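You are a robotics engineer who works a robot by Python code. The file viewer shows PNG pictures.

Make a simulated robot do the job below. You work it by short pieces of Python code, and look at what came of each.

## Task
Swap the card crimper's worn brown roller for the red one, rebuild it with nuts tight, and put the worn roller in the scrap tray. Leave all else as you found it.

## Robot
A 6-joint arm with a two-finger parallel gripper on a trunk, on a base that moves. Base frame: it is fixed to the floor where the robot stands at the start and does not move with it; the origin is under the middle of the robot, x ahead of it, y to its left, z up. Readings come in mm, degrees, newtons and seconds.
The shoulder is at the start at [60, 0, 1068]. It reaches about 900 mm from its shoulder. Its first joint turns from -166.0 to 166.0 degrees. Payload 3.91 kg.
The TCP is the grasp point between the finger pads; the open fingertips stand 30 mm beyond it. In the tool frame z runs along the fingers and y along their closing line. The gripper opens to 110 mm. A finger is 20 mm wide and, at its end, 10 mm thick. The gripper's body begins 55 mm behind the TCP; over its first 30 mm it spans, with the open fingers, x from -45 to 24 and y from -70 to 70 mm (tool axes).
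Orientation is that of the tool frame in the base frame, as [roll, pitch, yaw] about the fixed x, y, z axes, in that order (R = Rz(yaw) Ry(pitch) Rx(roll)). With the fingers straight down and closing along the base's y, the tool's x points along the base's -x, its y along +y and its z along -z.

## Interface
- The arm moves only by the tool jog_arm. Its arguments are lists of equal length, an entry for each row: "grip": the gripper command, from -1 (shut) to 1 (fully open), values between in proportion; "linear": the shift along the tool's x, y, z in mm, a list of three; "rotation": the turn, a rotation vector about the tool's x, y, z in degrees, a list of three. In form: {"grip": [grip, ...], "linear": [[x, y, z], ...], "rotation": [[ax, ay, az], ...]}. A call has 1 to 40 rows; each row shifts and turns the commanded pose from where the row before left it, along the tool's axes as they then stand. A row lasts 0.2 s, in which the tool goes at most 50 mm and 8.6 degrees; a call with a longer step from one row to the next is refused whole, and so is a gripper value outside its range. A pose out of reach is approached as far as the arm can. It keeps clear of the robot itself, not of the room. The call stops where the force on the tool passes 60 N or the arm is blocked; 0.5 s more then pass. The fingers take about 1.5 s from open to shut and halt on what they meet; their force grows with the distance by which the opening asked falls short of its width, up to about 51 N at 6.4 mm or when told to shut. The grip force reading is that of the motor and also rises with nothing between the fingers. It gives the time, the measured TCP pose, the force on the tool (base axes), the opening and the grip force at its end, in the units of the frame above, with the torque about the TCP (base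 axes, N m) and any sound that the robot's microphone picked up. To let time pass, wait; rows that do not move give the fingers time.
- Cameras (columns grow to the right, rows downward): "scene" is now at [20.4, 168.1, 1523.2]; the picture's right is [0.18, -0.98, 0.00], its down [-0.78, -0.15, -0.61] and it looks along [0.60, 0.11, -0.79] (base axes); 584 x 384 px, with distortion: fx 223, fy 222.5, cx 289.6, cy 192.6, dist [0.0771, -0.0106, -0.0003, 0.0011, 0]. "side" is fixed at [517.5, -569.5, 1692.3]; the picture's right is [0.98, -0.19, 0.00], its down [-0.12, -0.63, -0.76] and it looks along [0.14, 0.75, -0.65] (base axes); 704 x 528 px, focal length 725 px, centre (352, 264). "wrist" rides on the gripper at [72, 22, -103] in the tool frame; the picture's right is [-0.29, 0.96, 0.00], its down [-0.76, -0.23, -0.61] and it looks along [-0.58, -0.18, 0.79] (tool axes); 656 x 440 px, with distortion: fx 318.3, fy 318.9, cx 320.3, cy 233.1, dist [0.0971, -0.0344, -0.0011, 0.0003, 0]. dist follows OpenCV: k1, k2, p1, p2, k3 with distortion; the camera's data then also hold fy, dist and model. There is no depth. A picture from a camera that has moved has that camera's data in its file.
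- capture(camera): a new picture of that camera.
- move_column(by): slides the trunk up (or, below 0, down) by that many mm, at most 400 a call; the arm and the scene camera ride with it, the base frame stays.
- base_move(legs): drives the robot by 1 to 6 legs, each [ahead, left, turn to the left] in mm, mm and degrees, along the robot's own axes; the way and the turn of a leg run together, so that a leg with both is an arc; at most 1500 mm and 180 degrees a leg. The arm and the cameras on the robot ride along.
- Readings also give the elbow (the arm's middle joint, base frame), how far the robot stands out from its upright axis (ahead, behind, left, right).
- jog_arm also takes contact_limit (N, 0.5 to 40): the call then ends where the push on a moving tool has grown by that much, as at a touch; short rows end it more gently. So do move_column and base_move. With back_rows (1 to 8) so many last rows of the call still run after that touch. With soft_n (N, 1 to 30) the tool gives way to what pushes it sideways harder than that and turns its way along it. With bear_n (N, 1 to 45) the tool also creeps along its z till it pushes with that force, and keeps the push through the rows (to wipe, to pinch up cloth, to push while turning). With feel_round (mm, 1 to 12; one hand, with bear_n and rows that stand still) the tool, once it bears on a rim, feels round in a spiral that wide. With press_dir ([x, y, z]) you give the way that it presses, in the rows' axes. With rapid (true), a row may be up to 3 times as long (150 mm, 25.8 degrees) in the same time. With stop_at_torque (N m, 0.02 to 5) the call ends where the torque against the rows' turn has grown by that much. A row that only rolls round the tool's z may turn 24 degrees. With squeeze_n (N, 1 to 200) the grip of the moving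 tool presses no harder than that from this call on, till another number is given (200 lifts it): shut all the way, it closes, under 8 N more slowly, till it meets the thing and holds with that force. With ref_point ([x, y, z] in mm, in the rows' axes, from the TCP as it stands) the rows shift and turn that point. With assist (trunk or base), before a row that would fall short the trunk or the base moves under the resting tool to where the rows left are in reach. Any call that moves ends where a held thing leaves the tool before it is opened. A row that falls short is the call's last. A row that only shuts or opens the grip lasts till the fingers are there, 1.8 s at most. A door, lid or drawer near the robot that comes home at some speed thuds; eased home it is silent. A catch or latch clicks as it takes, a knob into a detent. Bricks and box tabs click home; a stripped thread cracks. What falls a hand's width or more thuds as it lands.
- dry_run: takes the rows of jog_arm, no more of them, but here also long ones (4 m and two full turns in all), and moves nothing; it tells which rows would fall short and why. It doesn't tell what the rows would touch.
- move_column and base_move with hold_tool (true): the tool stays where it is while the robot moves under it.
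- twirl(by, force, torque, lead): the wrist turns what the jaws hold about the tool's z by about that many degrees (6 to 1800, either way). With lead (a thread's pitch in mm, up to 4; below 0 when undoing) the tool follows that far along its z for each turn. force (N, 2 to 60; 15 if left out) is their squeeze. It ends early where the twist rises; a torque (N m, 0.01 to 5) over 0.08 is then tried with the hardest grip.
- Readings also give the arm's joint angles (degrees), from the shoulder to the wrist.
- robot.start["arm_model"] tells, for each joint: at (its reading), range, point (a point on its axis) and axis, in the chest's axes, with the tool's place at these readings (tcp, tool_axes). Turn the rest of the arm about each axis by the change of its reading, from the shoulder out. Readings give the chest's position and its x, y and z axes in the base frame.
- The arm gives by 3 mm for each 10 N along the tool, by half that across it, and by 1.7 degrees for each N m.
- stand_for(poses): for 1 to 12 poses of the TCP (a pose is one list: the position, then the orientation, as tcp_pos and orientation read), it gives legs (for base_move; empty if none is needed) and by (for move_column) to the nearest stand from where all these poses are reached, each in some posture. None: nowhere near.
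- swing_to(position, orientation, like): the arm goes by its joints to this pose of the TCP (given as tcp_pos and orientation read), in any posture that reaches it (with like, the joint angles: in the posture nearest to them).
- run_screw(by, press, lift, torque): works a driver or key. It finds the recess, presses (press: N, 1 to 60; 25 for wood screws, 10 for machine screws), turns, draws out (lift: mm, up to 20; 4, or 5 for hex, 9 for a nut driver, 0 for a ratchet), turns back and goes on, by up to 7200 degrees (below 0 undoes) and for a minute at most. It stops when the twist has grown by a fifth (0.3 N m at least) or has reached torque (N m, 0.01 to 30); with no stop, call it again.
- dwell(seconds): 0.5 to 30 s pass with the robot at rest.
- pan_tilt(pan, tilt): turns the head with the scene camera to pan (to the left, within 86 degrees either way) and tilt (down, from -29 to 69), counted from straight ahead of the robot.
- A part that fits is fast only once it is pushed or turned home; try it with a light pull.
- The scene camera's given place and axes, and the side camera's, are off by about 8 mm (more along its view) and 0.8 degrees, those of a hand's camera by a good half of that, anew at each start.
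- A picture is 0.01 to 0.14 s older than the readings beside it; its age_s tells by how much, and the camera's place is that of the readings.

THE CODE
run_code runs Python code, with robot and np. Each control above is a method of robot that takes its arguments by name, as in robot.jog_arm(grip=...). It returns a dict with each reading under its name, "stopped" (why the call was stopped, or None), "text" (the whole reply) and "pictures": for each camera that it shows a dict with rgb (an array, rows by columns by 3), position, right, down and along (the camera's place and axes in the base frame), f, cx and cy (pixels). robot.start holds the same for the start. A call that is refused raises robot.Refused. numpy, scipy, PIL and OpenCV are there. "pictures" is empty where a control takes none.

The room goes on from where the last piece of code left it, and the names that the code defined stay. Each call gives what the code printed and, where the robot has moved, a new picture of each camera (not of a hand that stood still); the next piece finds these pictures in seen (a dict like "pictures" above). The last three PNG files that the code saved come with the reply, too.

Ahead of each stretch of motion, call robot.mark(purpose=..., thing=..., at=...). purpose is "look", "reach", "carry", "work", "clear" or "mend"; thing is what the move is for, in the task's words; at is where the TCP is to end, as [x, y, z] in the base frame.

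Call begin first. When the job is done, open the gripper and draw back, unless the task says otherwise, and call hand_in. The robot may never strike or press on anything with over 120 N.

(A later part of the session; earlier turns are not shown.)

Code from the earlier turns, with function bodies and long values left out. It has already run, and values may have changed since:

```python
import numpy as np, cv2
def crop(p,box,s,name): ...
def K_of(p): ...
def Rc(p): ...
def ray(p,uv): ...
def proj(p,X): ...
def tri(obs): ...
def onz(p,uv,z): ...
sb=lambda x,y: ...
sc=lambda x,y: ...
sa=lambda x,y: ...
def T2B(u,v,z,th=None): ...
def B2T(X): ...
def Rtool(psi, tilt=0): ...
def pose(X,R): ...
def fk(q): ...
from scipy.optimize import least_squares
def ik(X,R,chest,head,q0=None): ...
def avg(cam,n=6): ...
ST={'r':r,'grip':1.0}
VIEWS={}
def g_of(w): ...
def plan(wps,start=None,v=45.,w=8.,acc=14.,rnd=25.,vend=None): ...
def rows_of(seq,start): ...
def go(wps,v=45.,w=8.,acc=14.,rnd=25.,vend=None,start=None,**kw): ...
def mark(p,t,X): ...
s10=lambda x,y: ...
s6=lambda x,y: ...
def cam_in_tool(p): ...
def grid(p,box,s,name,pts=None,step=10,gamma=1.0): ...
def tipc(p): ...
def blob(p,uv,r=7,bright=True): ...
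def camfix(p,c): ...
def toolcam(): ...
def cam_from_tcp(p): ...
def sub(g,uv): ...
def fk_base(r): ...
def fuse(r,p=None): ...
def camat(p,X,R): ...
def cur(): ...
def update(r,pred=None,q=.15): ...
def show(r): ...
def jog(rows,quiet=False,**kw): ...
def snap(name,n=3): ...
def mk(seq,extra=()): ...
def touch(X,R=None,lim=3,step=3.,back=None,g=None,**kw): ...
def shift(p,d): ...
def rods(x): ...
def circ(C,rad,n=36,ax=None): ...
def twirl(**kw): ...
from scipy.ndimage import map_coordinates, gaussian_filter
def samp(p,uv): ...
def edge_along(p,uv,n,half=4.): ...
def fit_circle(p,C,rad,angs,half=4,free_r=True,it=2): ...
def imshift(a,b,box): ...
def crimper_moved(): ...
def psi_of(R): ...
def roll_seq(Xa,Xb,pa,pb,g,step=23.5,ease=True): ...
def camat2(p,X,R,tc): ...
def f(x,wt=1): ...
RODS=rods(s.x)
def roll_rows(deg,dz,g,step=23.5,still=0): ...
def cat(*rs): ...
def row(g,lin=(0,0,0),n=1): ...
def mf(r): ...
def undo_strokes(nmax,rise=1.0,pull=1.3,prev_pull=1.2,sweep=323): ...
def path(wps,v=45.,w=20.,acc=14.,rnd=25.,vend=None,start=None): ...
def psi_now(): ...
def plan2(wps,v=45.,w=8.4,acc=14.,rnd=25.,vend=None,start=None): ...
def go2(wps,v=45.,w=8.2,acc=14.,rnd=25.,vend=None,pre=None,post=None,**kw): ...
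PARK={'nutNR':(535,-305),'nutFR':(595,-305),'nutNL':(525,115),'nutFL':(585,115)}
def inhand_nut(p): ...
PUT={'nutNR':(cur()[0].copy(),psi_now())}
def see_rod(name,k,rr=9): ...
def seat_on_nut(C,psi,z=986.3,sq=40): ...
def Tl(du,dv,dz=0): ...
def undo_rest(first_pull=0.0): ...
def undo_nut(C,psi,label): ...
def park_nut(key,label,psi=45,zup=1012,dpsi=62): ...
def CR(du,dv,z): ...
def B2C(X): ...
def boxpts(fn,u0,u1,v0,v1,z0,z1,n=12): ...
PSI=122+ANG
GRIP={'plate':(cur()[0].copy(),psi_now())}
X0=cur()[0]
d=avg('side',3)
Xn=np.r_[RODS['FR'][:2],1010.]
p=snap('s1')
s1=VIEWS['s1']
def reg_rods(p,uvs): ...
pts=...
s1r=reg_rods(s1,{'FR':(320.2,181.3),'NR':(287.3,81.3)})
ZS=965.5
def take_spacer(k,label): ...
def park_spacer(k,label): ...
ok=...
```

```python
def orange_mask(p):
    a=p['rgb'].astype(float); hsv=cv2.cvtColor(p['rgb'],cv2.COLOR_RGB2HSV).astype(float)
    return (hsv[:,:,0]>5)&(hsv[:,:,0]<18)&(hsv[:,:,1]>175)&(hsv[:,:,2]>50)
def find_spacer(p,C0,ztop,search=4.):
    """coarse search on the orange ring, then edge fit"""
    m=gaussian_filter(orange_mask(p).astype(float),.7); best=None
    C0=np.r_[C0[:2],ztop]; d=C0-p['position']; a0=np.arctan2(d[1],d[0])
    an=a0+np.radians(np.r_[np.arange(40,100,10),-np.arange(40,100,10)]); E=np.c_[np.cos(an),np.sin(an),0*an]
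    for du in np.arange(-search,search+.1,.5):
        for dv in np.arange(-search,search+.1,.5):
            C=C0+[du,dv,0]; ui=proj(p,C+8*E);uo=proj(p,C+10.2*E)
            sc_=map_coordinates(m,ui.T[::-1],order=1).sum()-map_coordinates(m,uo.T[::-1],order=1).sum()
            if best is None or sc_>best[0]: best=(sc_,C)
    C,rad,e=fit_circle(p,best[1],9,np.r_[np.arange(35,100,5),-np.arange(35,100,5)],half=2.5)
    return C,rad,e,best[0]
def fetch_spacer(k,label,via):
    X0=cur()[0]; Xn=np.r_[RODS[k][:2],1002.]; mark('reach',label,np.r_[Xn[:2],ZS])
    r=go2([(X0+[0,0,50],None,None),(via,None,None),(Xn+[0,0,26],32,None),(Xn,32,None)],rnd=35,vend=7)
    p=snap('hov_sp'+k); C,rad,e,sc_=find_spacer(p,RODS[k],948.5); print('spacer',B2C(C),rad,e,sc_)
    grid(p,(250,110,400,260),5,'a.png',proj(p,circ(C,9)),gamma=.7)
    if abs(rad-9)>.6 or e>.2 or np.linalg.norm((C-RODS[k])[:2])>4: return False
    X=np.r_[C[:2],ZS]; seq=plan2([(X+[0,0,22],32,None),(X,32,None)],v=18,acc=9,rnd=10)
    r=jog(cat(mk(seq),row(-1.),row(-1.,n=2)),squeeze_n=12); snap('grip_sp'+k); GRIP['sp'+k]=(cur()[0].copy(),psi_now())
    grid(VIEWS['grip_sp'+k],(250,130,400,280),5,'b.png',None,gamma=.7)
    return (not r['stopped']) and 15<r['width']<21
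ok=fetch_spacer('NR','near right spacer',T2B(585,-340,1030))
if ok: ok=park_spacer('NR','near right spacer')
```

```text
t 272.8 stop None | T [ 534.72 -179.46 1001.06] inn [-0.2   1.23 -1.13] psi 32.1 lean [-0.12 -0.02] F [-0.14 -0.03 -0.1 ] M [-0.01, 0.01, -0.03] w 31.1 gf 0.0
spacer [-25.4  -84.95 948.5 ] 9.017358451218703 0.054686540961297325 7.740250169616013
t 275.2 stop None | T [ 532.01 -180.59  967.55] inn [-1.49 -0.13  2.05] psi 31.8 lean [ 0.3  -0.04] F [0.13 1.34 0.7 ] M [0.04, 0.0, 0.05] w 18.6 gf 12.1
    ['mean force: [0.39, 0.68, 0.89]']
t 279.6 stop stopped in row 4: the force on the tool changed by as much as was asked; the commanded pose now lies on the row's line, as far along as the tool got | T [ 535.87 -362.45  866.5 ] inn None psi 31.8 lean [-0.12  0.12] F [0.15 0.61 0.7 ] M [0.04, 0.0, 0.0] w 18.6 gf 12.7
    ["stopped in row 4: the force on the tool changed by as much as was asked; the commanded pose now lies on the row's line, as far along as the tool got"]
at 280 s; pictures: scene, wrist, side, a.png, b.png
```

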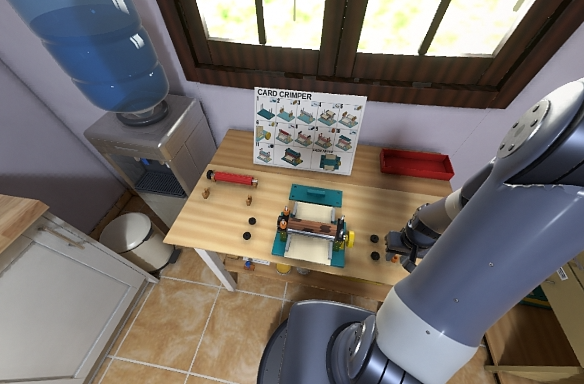

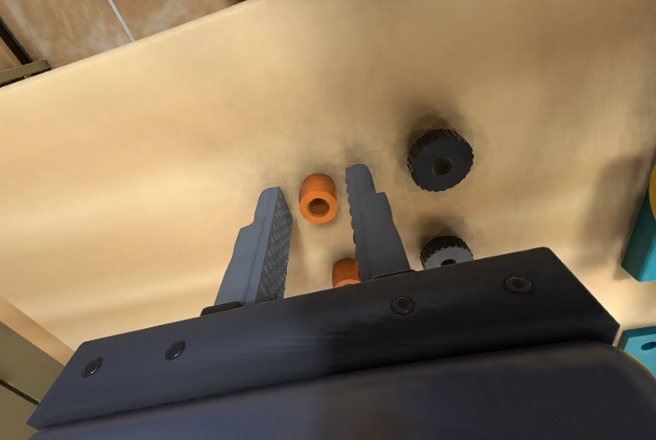

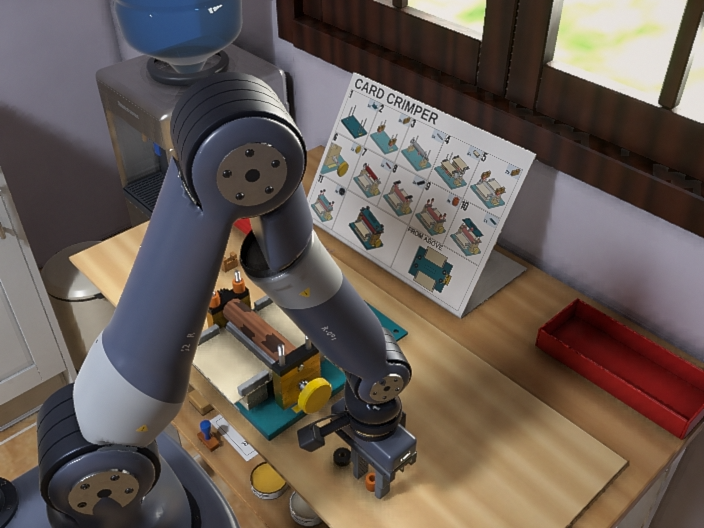

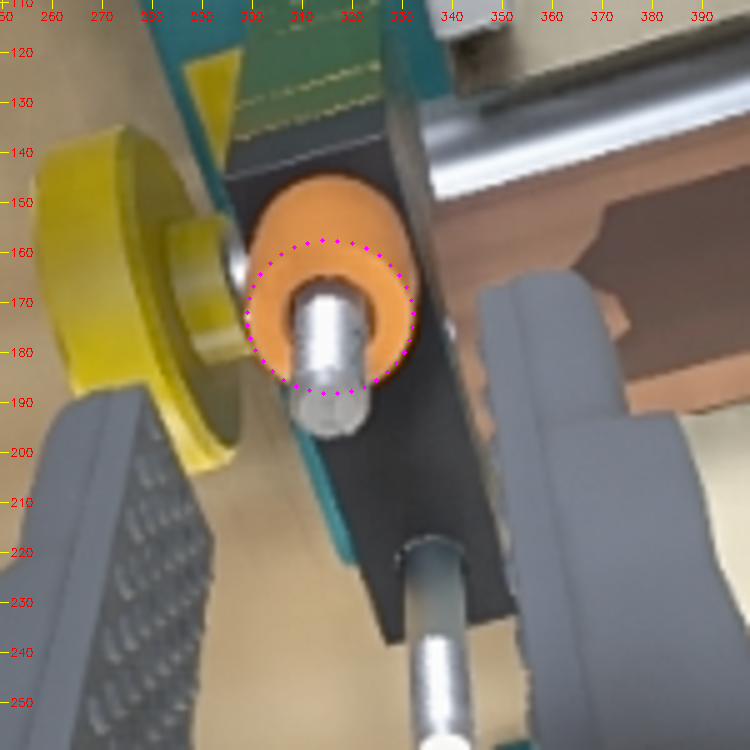

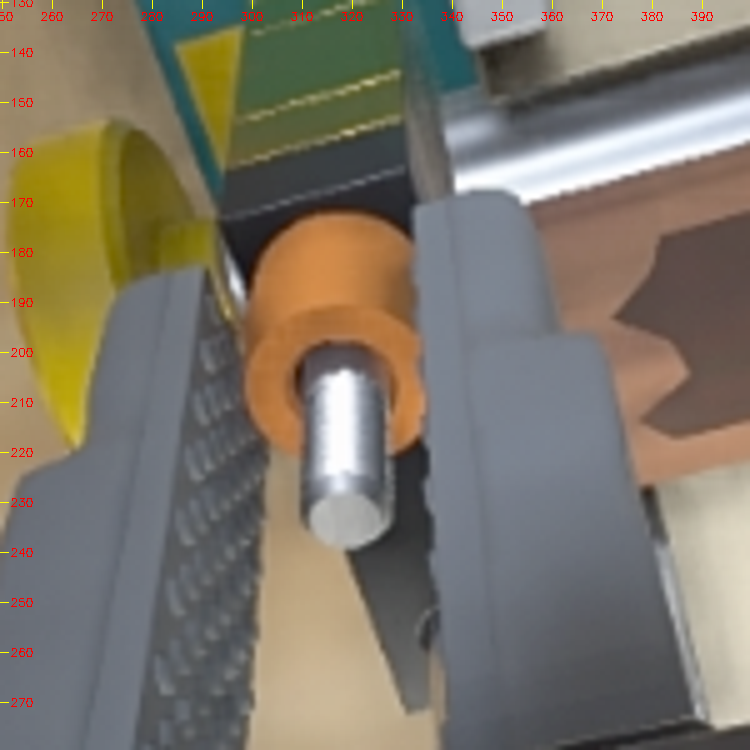

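```python
def onplane(p,uv,P0,n):
    o,v=ray(p,uv); return o+v*np.dot(P0-o,n)/np.dot(v,n)
eu=CR(1,0,0)-CR(0,0,0); ev=CR(0,1,0)-CR(0,0,0)
hv=VIEWS['hov_spNR']; hvr=reg_rods(hv,{'NR':(315.6,191.2)}); 
gp=VIEWS['grip_spNR']; gpr=reg_rods(gp,{'NR':(319.2,233.2)})
p1=VIEWS['p1']
pts=boxpts(CR,-35,35,-95,-75,922,931,15)
grid(gpr,(270,100,360,200),10,'a.png',proj(gpr,pts),gamma=.5)
grid(p1,(480,120,656,400),4,'b.png',proj(p1,pts),gamma=.6)
t3=VIEWS['t3']; print(B2T(t3['X']))
d=avg('side',4); crop(d,(255,315,335,400),12,'c.png')
```

```text
rod offs [array([ 0.12, -0.1 ])]
rod offs [array([-0.88,  0.32])]
[ 534.94 -179.96  989.39]
at 280 s; pictures: a.png, b.png, c.png
```

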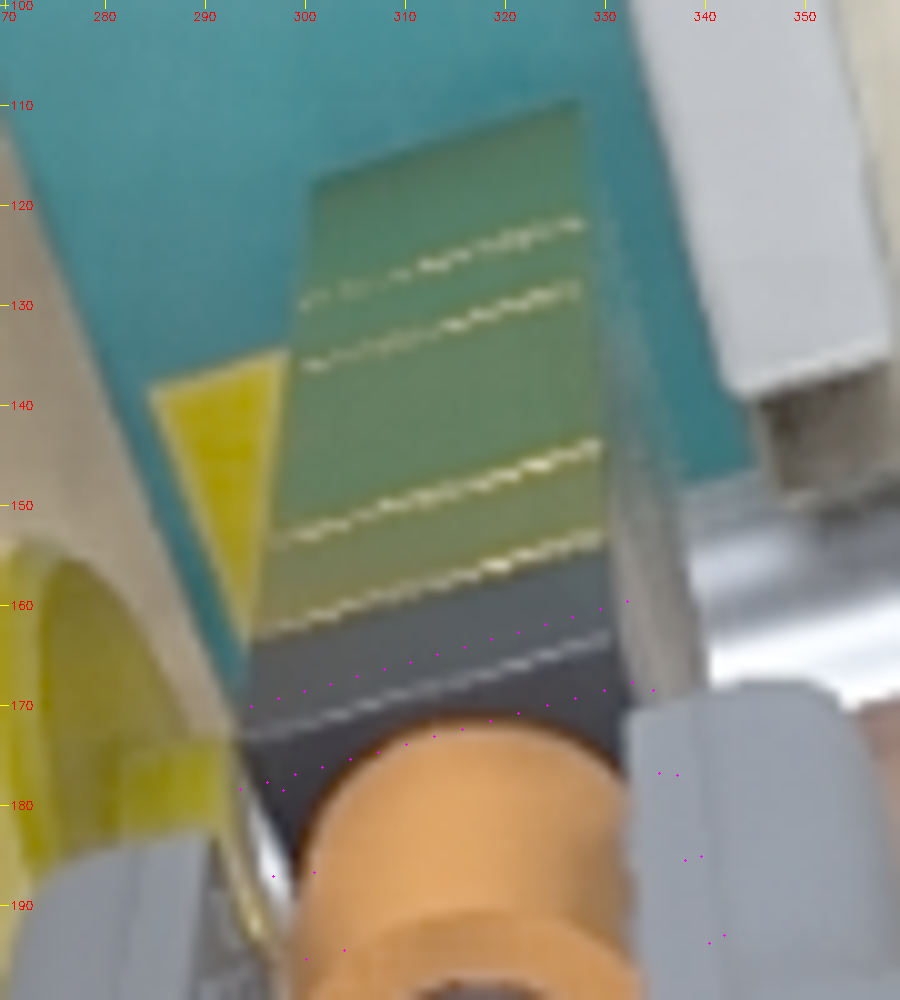

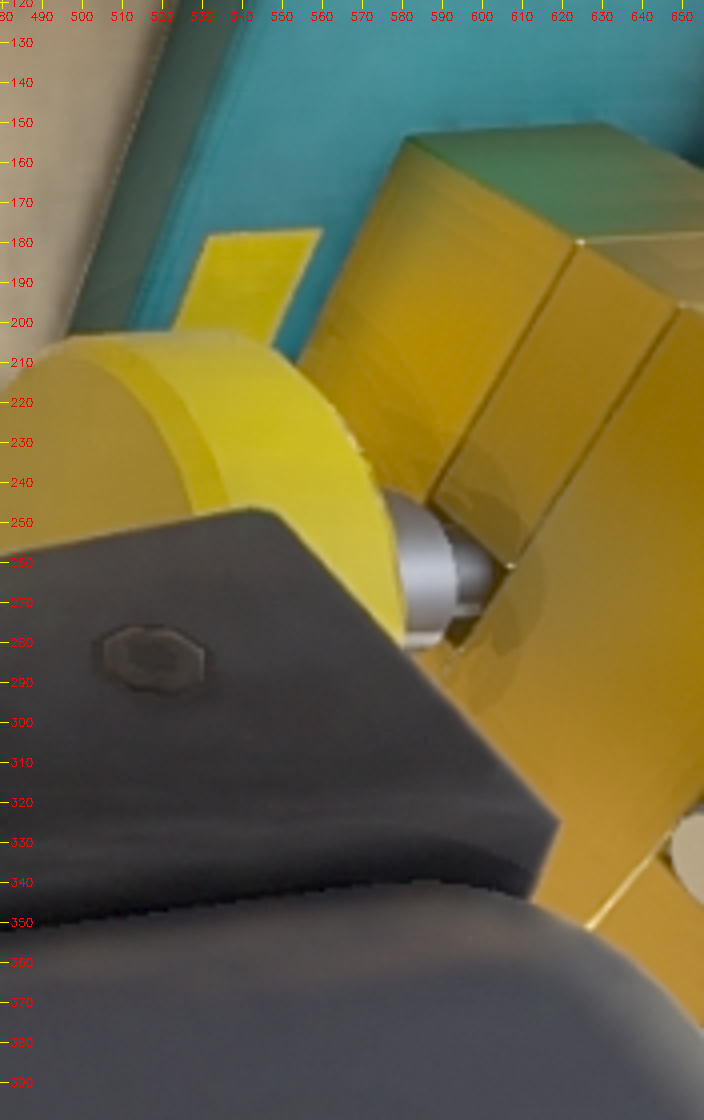

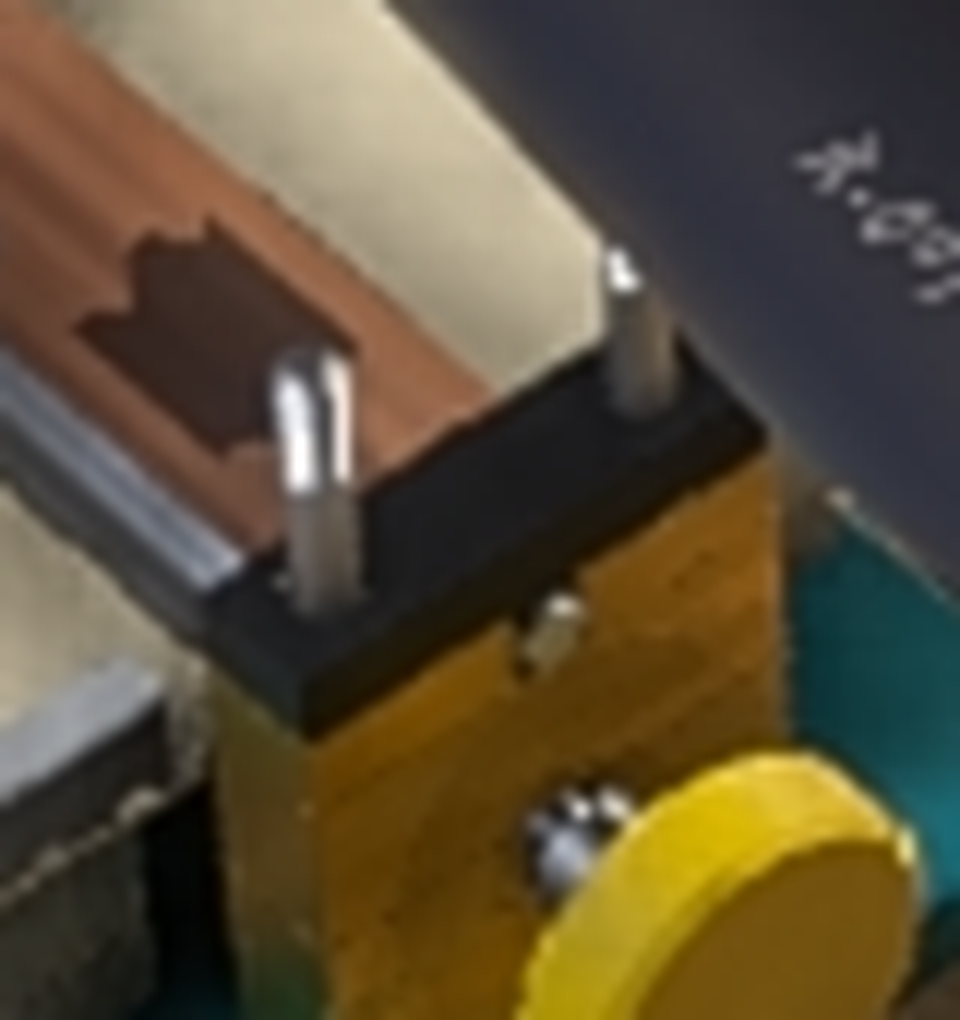

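```python
ob={'s1':{'FR':(320.2,181.3),'NR':(287.3,81.3),'A':(267.3,43.3),'B':(305,30.3),'D':(339.7,164.5)},
'hov_spNR':{'NR':(315.6,191.6),'A':(294,145),'B':(326.2,135.7),'C':(326.7,238.5)},
'grip_spNR':{'NR':(319.2,233.2),'A':(293.5,173.5),'B':(330.8,163),'C':(331,272),'A2':(294.3,164),'B2':(330.3,153.8),'E':(301,118),'F':(327.5,109.3),'A3':(296.5,153.7),'A4':(298.5,136.5),'A5':(299.3,130)},
'h3':{'NR':(315.6,202.9),'FR':(341.1,275.9),'A':(292,151.2),'B':(327,140.2),'E':(299,103.5),'F':(324,95.5)},
'p1':{'E':(581,153.3),'F':(632,150),'A5':(624.5,180),'A4':(649.5,196)}}
def f(x):
    hl,hw,zt,zb,z0,z3,z4,z5=x[:8]
    M=dict(RODS); M.update(A=CR(-hl,-85-hw,zt),B=CR(-hl,-85+hw,zt),C=CR(hl,-85-hw,zt),D=CR(hl,-85+hw,zt),A2=CR(-hl,-85-hw,zb),B2=CR(-hl,-85+hw,zb),E=CR(-hl,-85-hw,z0),F=CR(-hl,-85+hw,z0),A3=CR(-hl,-85-hw,z3),A4=CR(-hl,-85-hw,z4),A5=CR(-hl,-85-hw,z5))
    res=[]
    for i,(n,o) in enumerate(ob.items()):
        d=x[8+6*i:14+6*i]; v=shift(VIEWS[n],d); res+=list(d[:3]/1.)+list(d[3:]/.15)
        for k,uv in o.items(): res+=list((proj(v,M[k])[0]-uv)/.5)
    return np.array(res)
s=least_squares(f,np.r_[35,10,931,921,840,910,880,870,np.zeros(30)]); print(s.cost,s.x[:8]); print([ (B2T(d[:3]),d[3:]) for d in s.x[8:].reshape(-1,6)]); print(s.fun)
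```

```text
10.893410464191916 [ 35.73   9.75 927.1  916.38 842.65 903.35 878.5  867.08]
[(array([0.69, 0.01, 0.17]), array([-0.06,  0.07,  0.05])), (array([-0.02,  0.27, -0.16]), array([ 0.07, -0.03,  0.03])), (array([ 0.77, -0.06,  0.24]), array([0.1 , 0.02, 0.01])), (array([-0.22,  0.14,  0.27]), array([ 0.01,  0.01, -0.01])), (array([ 0.57, -0.07, -0.96]), array([-0.04, -0.08, -0.05]))]
[ 0.58  0.37  0.17 -0.38  0.47  0.34 -0.75 -0.04  1.06  1.04 -0.54 -0.02
 -0.6  -0.56  0.84 -0.56 -0.16  0.22 -0.16  0.48 -0.18  0.17 -0.9  -0.75
  0.08  0.32  0.58  0.25  0.54  0.28  0.69  0.35  0.24  0.69  0.11  0.06
 -1.04 -0.02 -0.12 -0.19  0.4   0.04  0.4  -0.14  0.87 -0.07  0.26  0.18
  0.05 -0.73  0.35  0.06 -0.71 -0.1  -0.15  0.74  0.06  0.39 -0.26 -0.
  0.27  0.1   0.08 -0.06 -0.15  0.19  0.26 -0.08 -0.67 -0.88  0.49  0.62
 -0.57  0.2   0.72 -0.06  0.52  0.24 -0.96 -0.28 -0.55 -0.36  1.19  0.35
 -1.16  0.19 -0.16  0.09  0.14 -0.54]
at 280 s; pictures: none, as the robot has not moved
```

```python
PARK.update({'capR':(685,-295),'capL':(690,75)})
def go3(wps,grip_at=None,**kw):
    return go2(wps,**kw)
X0=cur()[0]; Xn=CR(0,-85,1003); mark('reach','right bearing cap',CR(0,-85,949))
r=go2([(X0+[0,0,45],None,None),(T2B(540,-345,1030),72,g_of(88)),(Xn+[0,0,27],118,None),(Xn,PSI,None)],rnd=35,vend=7)
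p=snap('hov_capR')
pts=np.vstack([boxpts(CR,-36,36,-95,-75,917,927,15)]+[circ(RODS[k],3.1,12) for k in('NR','FR')])
grid(p,(210,90,430,250),5,'a.png',proj(p,pts),gamma=.6)
```

```text
t 283.7 stop None | T [ 558.98 -179.9  1002.41] inn [ 0.07  0.74 -0.63] psi 121.9 lean [-0.15 -0.23] F [-1.   -1.03  0.8 ] M [-0.04, 0.01, 0.01] w 87.5 gf 0.1
at 284 s; pictures: scene, wrist, side, a.png
```

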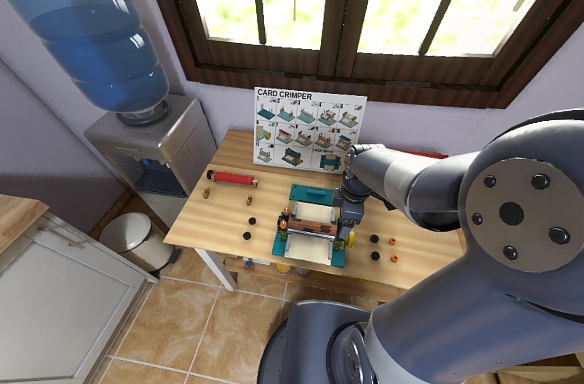

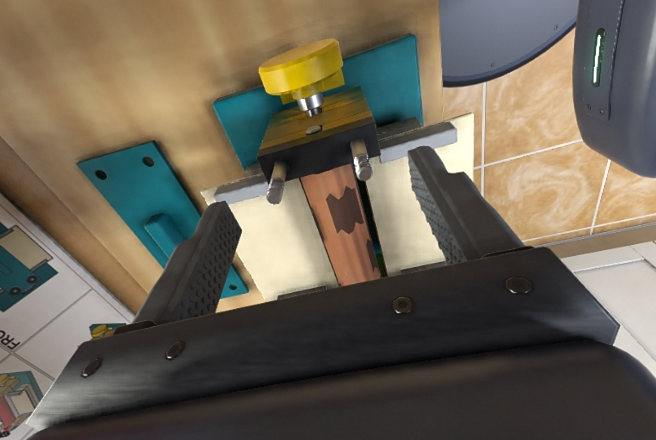

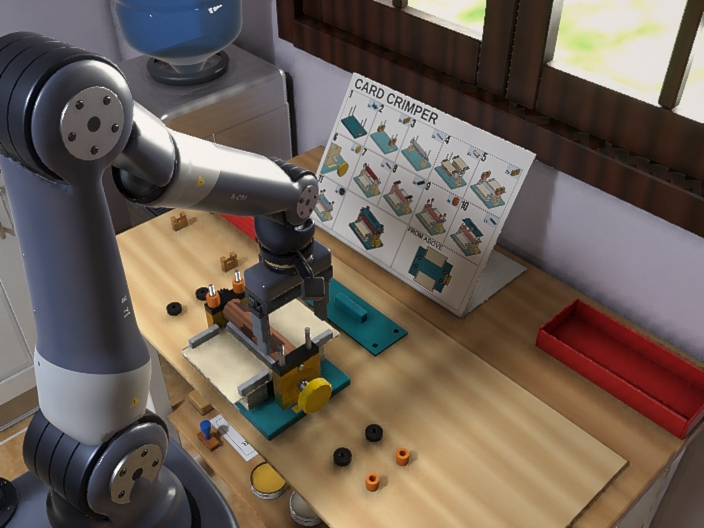

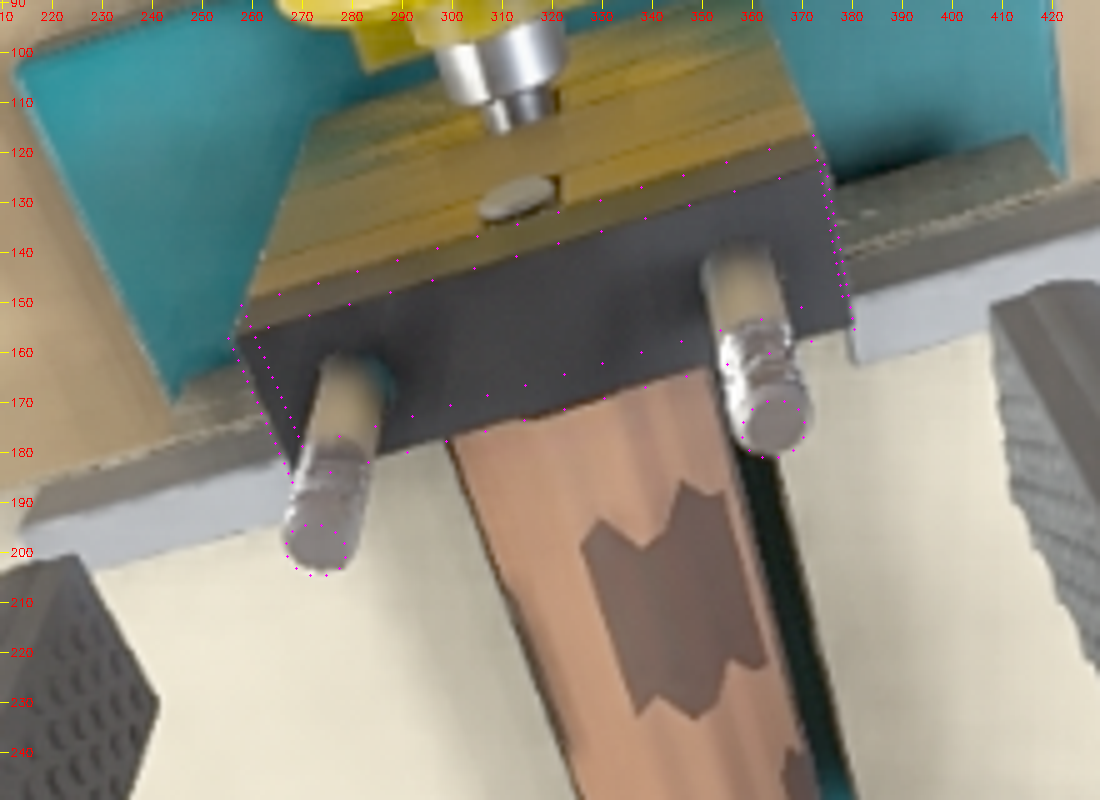

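```python
pr=reg_rods(p,{'NR':(364.5,174.6),'FR':(273.3,198.4)}); ST['est']=(pr['X'],pr['R'])
def take_cap(key,sv,psi,label):
    X=CR(0,sv,949.3); mark('reach',label,X)
    seq=plan2([(X+[0,0,35],psi,None),(X,psi,None)],v=20,acc=9,rnd=10,vend=6)
    r=jog(cat(mk(seq),row(-1.),row(-1.,n=2)),squeeze_n=20); snap('grip_'+key); GRIP[key]=(cur()[0].copy(),psi_now())
    grid(VIEWS['grip_'+key],(200,110,440,290),4,'a.png',None,gamma=.6)
    if r['stopped'] or not 69<r['width']<75: return False
    u,v=PARK[key]; mark('carry',label,T2B(u,v,861)); d=mf(r)*.15
    r=jog(cat(row(-1.,Tl(d[0],d[1],2)),row(-1.,(0,0,-5),n=11)),contact_limit=10); snap('up_'+key)
    grid(VIEWS['up_'+key],(200,110,440,290),4,'b.png',None,gamma=.6)
    return not r['stopped']
ok=take_cap('capR',-85,PSI,'right bearing cap')
```

```text
rod offs [array([-0.3 , -0.38]), array([-0.57, -0.51])]
t 286.8 stop None | T [ 559.3  -180.51  949.95] inn [0.73 0.16 1.2 ] psi 121.8 lean [0.1 0.1] F [-0.12 -0.75  0.3 ] M [-0.03, 0.01, -0.01] w 71.5 gf 17.8
    ['mean force: [0.53, -0.46, 0.18]']
t 289.6 stop None | T [ 558.95 -181.02 1006.83] inn [-0.67 -0.71 -0.27] psi 121.8 lean [0.16 0.14] F [ 0.23 -0.38 -0.2 ] M [0.01, 0.01, -0.01] w 71.5 gf 17.9
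at 290 s; pictures: scene, wrist, side, a.png, b.png
```

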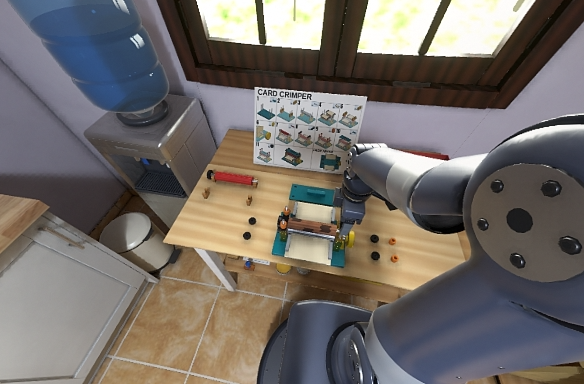

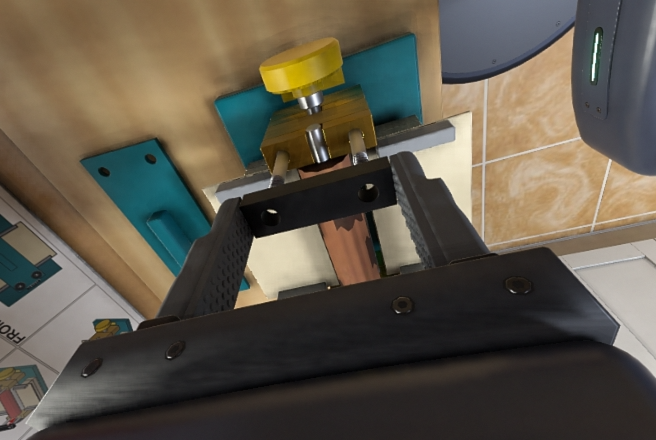

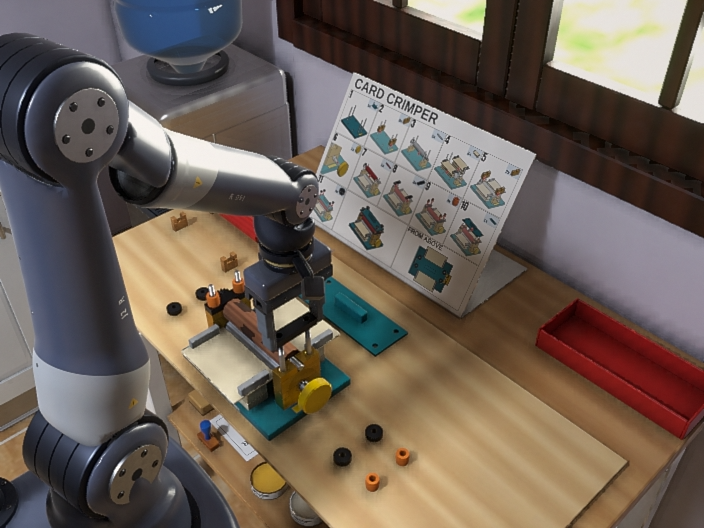

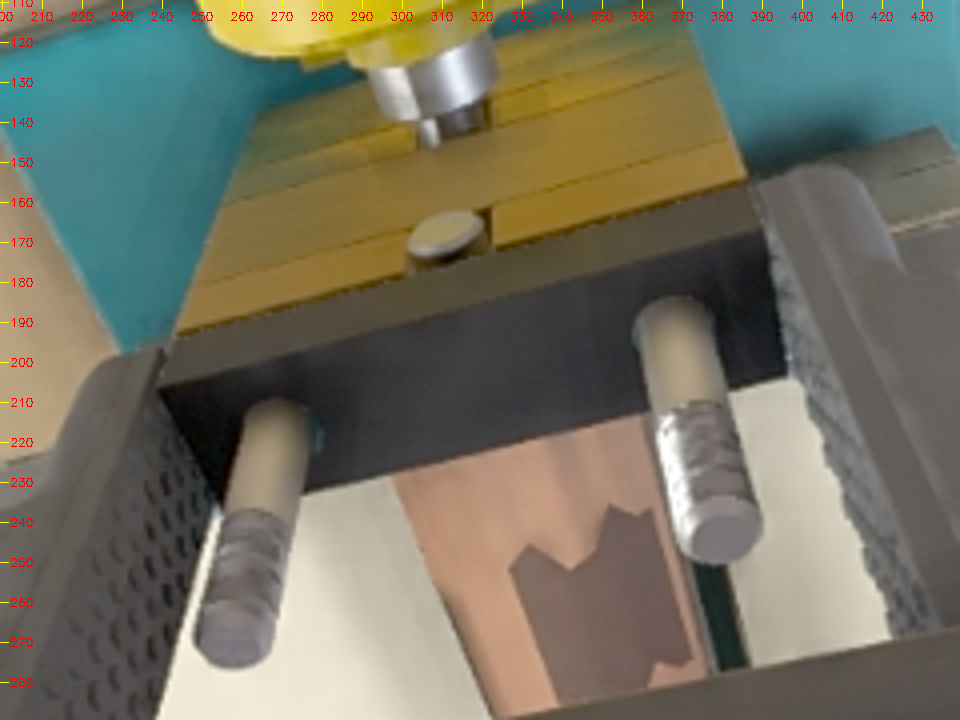

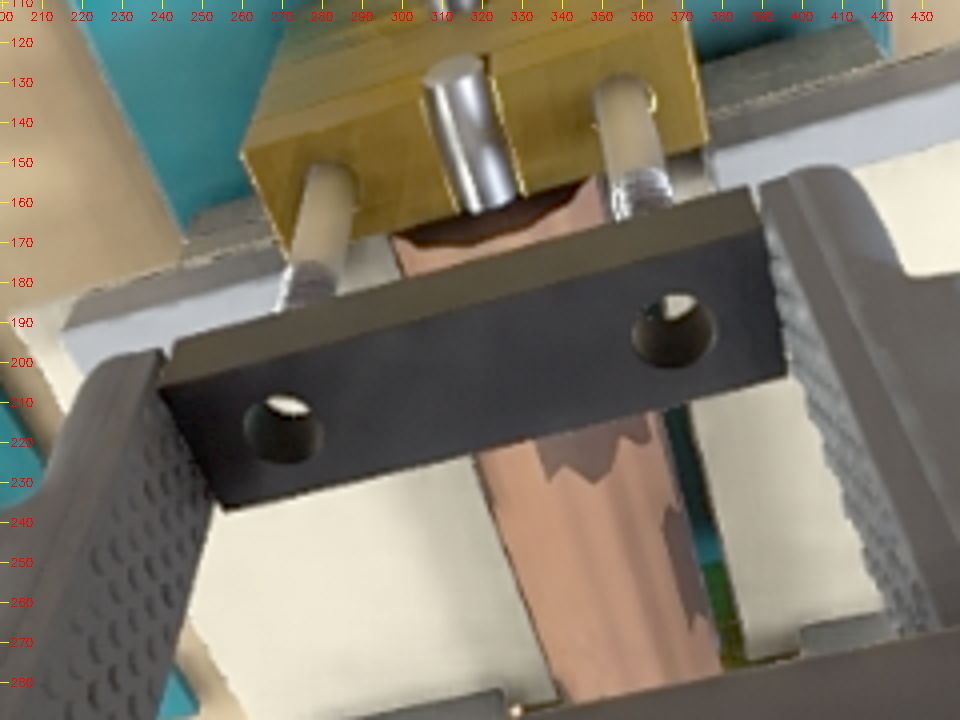

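```python
def park_cap(key,label):
    X0=cur()[0]; u,v=PARK[key]; mark('carry',label,T2B(u,v,861))
    r=go2([(X0+[0,0,10],None,None),(T2B(u,v,1008),None,None),(T2B(u,v,870),None,None)],rnd=35,acc=11,quiet=True)
    if r['stopped']: show(r); return False
    r=touch(T2B(u,v,853),lim=2.5,step=2.)
    if not r['stopped']: return False
    PUT[key]=(cur()[0].copy(),psi_now()); mark('clear',label,cur()[0]+[0,0,30]); snap('hold_'+key); jog(row(g_of(85)),quiet=True); snap('put_'+key); return True
ok=park_cap('capR','right bearing cap')
def fetch_spacer(k,label,via,psi_via=None):
    X0=cur()[0]; Xn=np.r_[RODS[k][:2],1002.]; mark('reach',label,np.r_[Xn[:2],ZS])
    g=g_of(31)
    r=go2([(X0+[0,0,50],None,None),(via,psi_via,g if ST['r']['width']>40 else None),(Xn+[0,0,26],32,None),(Xn,32,None)],rnd=35,vend=7)
    p=snap('hov_sp'+k); C,rad,e,sc_=find_spacer(p,RODS[k],948.5); print('spacer',B2C(C),rad,e,sc_)
    grid(p,(250,110,400,260),5,'a.png',proj(p,circ(C,9)),gamma=.7)
    if abs(rad-9)>.6 or e>.2 or np.linalg.norm((C-RODS[k])[:2])>4 or r['width']<27 or r['width']>40: return False
    X=np.r_[C[:2],ZS]; seq=plan2([(X+[0,0,22],32,None),(X,32,None)],v=18,acc=9,rnd=10)
    r=jog(cat(mk(seq),row(-1.),row(-1.,n=2)),squeeze_n=12); snap('grip_sp'+k); GRIP['sp'+k]=(cur()[0].copy(),psi_now())
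    grid(VIEWS['grip_sp'+k],(250,130,400,280),5,'b.png',None,gamma=.7)
    return (not r['stopped']) and 15<r['width']<21
if ok: ok=fetch_spacer('FL','far left spacer',T2B(670,-265,1032),90)
print(ok)
```

```text
t 293.9 stop stopped in row 6: the force on the tool changed by as much as was asked; the commanded pose now lies on the row's line, as far along as the tool got | T [ 685.01 -294.63  861.4 ] inn None psi 121.8 lean [-0.07 -0.06] F [-0.64 -0.07 -0.2 ] M [0.02, -0.01, 0.01] w 71.5 gf 18.2
    ["stopped in row 6: the force on the tool changed by as much as was asked; the commanded pose now lies on the row's line, as far along as the tool got"]
t 298.6 stop None | T [ 584.68  -10.81 1001.9 ] inn [ 1.18 -0.11 -0.1 ] psi 31.8 lean [-0.11  0.13] F [ 0.15  0.61 -1.  ] M [0.02, 0.0, 0.01] w 30.6 gf 0.0
spacer [ 22.6   85.23 948.5 ] 8.919023402546939 0.04553923806988891 10.144690001420402
t 301.5 stop None | T [579.9  -10.49 966.7 ] inn [-2.24 -0.04  1.2 ] psi 31.9 lean [ 0.02 -0.17] F [-0.12  0.19  1.9 ] M [0.02, 0.02, 0.02] w 18.9 gf 12.8
    ['mean force: [-0.11, 0.44, 1.91]']
True
at 302 s; pictures: scene, wrist, side, a.png, b.png
```

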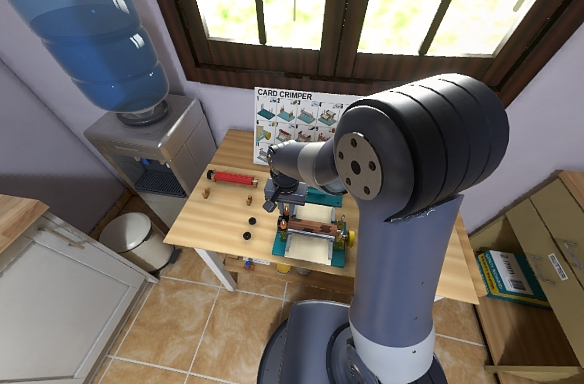

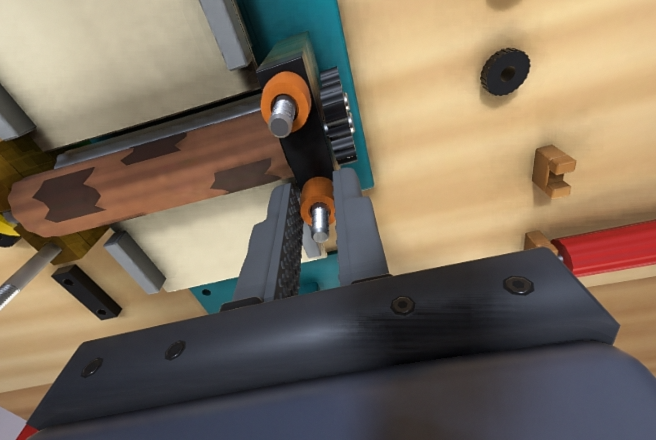

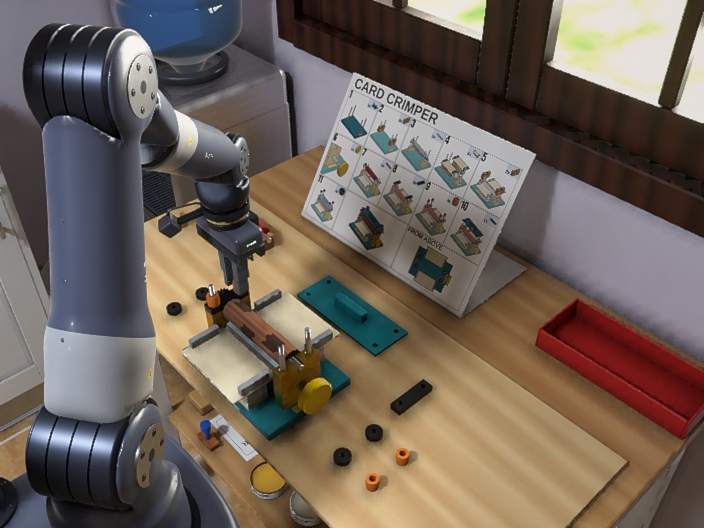

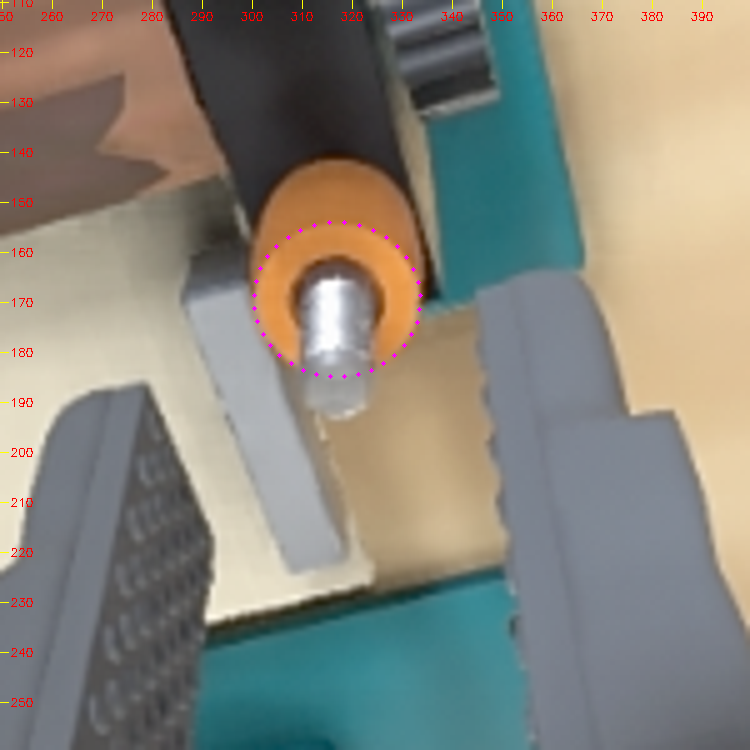

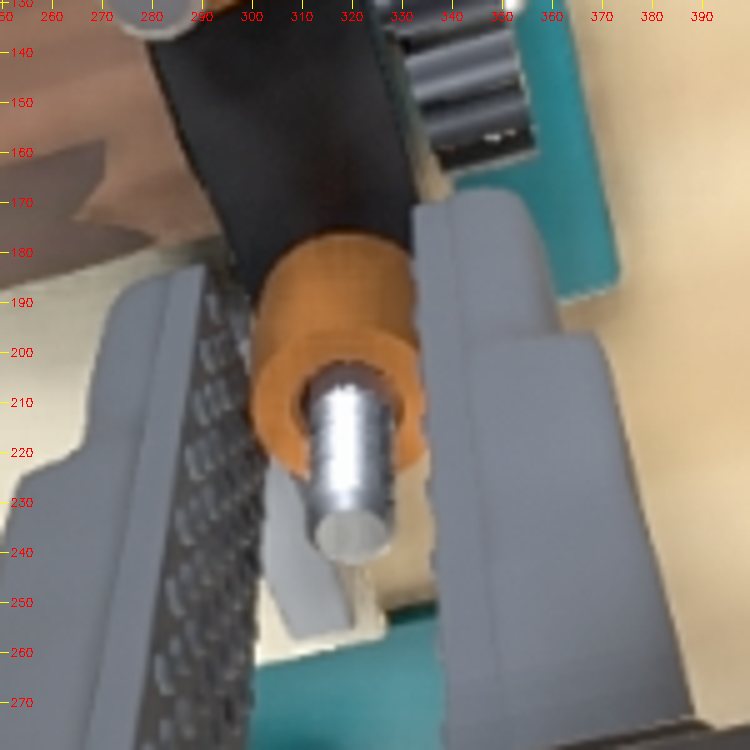

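```python
ok=park_spacer('FL','far left spacer')
def fetch_spacer(k,label,via,psi_via=None):
    X0=cur()[0]; Xn=np.r_[RODS[k][:2],1002.]; mark('reach',label,np.r_[Xn[:2],ZS])
    r=go2([(X0+[0,0,50],None,None),(via,psi_via,None),(Xn+[0,0,26],32,None),(Xn,32,None)],rnd=35,vend=7)
    p=snap('hov_sp'+k); C,rad,e,sc_=find_spacer(p,RODS[k],947); print('spacer',B2C(C),rad,e,sc_)
    grid(p,(250,110,400,260),5,'a.png',proj(p,circ(C,9)),gamma=.7)
    if abs(rad-9)>.6 or e>.2 or np.linalg.norm((C-RODS[k])[:2])>4 or r['width']<27 or r['width']>40: return False
    X=np.r_[C[:2],ZS-1]; X[:2]+=.5*(cur()[0]-Xn)[:2]
    seq=plan2([(X+[0,0,22],32,None),(X,32,None)],v=18,acc=9,rnd=10)
    r=jog(cat(mk(seq),row(-1.),row(-1.,n=2)),squeeze_n=12); snap('grip_sp'+k); GRIP['sp'+k]=(cur()[0].copy(),psi_now())
    grid(VIEWS['grip_sp'+k],(250,130,400,280),5,'b.png',None,gamma=.7)
    return (not r['stopped']) and 15<r['width']<21
if ok: ok=fetch_spacer('NL','near left spacer',T2B(578,150,1030))
if ok: ok=park_spacer('NL','near left spacer')
print(ok)
```

```text
t 306.0 stop stopped in row 5: the force on the tool changed by as much as was asked; the commanded pose now lies on the row's line, as far along as the tool got | T [586.04 172.6  866.98] inn None psi 32.0 lean [0.27 0.21] F [ 0.95 -0.36 -0.1 ] M [0.04, -0.02, -0.01] w 18.9 gf 12.4
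    ["stopped in row 5: the force on the tool changed by as much as was asked; the commanded pose now lies on the row's line, as far along as the tool got"]
t 309.1 stop None | T [ 536.01  -10.84 1001.64] inn [ 0.63 -0.36 -0.43] psi 32.0 lean [-0.26 -0.07] F [-0.03  0.14  0.5 ] M [0.0, -0.01, 0.05] w 30.9 gf 0.1
spacer [-24.83  86.32 947.  ] 9.018779065468584 0.03573679632002502 9.097982990133936
t 311.7 stop None | T [534.86  -9.79 965.04] inn [-0.23 -0.91  1.09] psi 32.0 lean [-0.    0.16] F [-0.69  0.78 -0.8 ] M [0.0, 0.01, 0.03] w 18.9 gf 9.7
    ['mean force: [0.06, -0.2, -0.3]']
t 316.3 stop stopped in row 5: the force on the tool changed by as much as was asked; the commanded pose now lies on the row's line, as far along as the tool got | T [525.39 171.48 863.97] inn None psi 32.1 lean [ 0.09 -0.32] F [-1.02  0.64  0.  ] M [-0.02, -0.01, 0.01] w 18.9 gf 9.1
    ["stopped in row 5: the force on the tool changed by as much as was asked; the commanded pose now lies on the row's line, as far along as the tool got"]
True
at 317 s; pictures: scene, wrist, side, a.png, b.png
```

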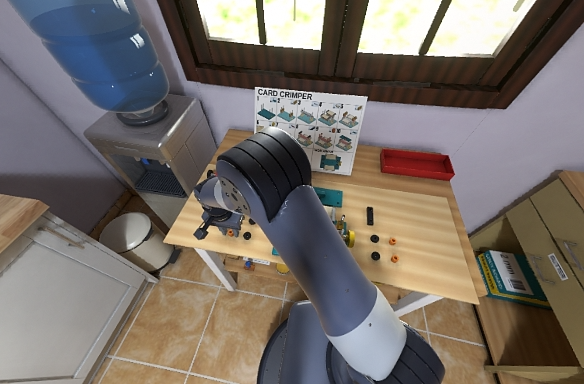

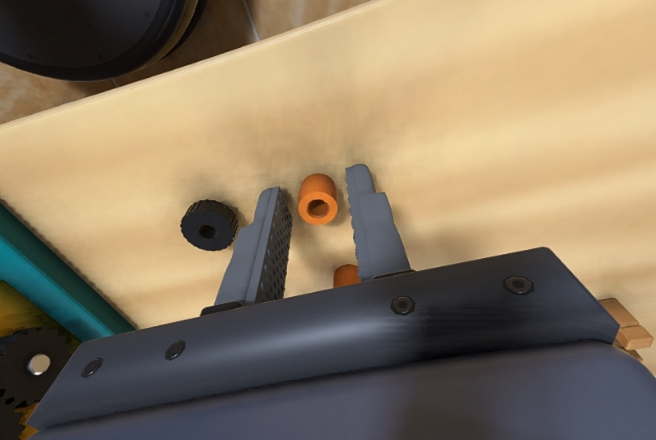

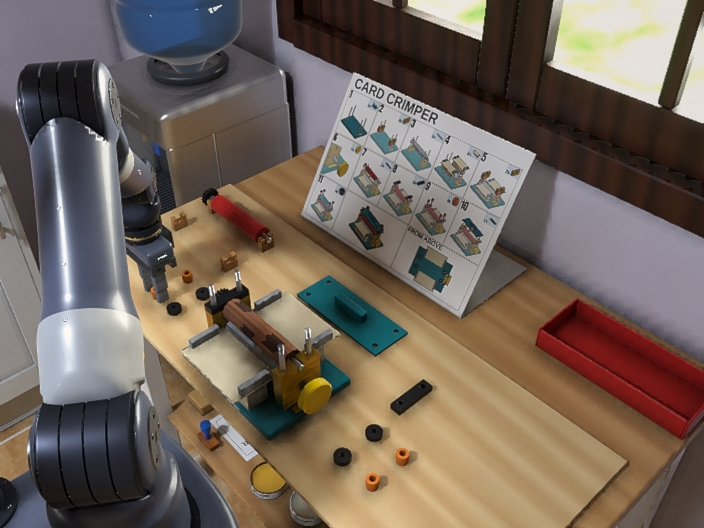

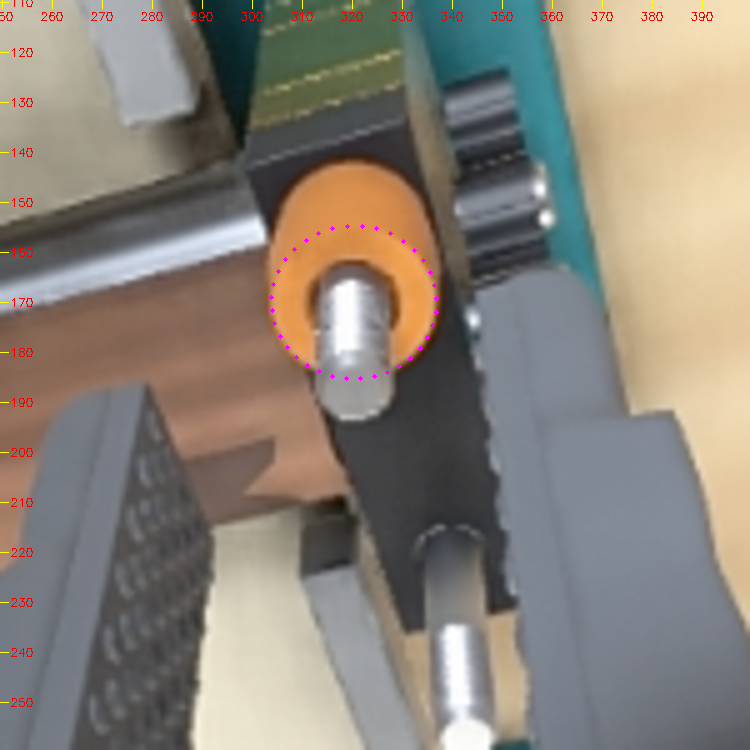

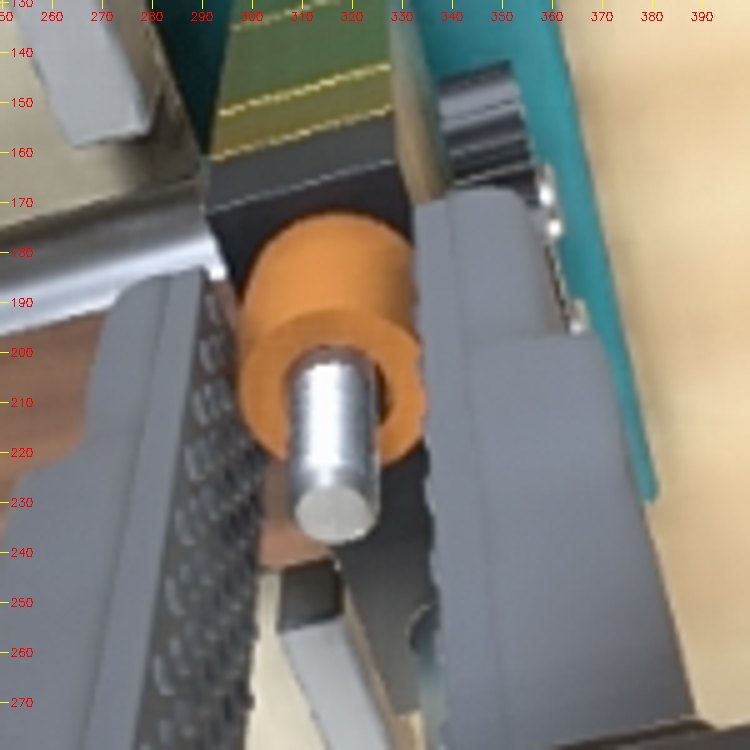

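```python
PSL=PSI-180
X0=cur()[0]; Xn=CR(0,85,1003); mark('reach','left bearing cap',CR(0,85,949))
r=go2([(X0+[0,0,45],None,None),(T2B(530,150,1030),-8,g_of(88)),(Xn+[0,0,27],PSL+4,None),(Xn,PSL,None)],rnd=35,vend=7)
p=snap('hov_capL')
pts=np.vstack([boxpts(CR,-36,36,75,95,917,927,15)]+[circ(RODS[k],3.1,12) for k in('NL','FL')])
grid(p,(210,80,430,250),5,'a.png',proj(p,pts),gamma=.6)
```

```text
t 320.3 stop None | T [ 559.32  -11.14 1002.94] inn [-0.23 -0.58 -0.07] psi -58.4 lean [0.17 0.34] F [ 0.   -0.94  0.2 ] M [-0.05, 0.0, -0.01] w 88.1 gf 0.0
at 320 s; pictures: scene, wrist, side, a.png
```

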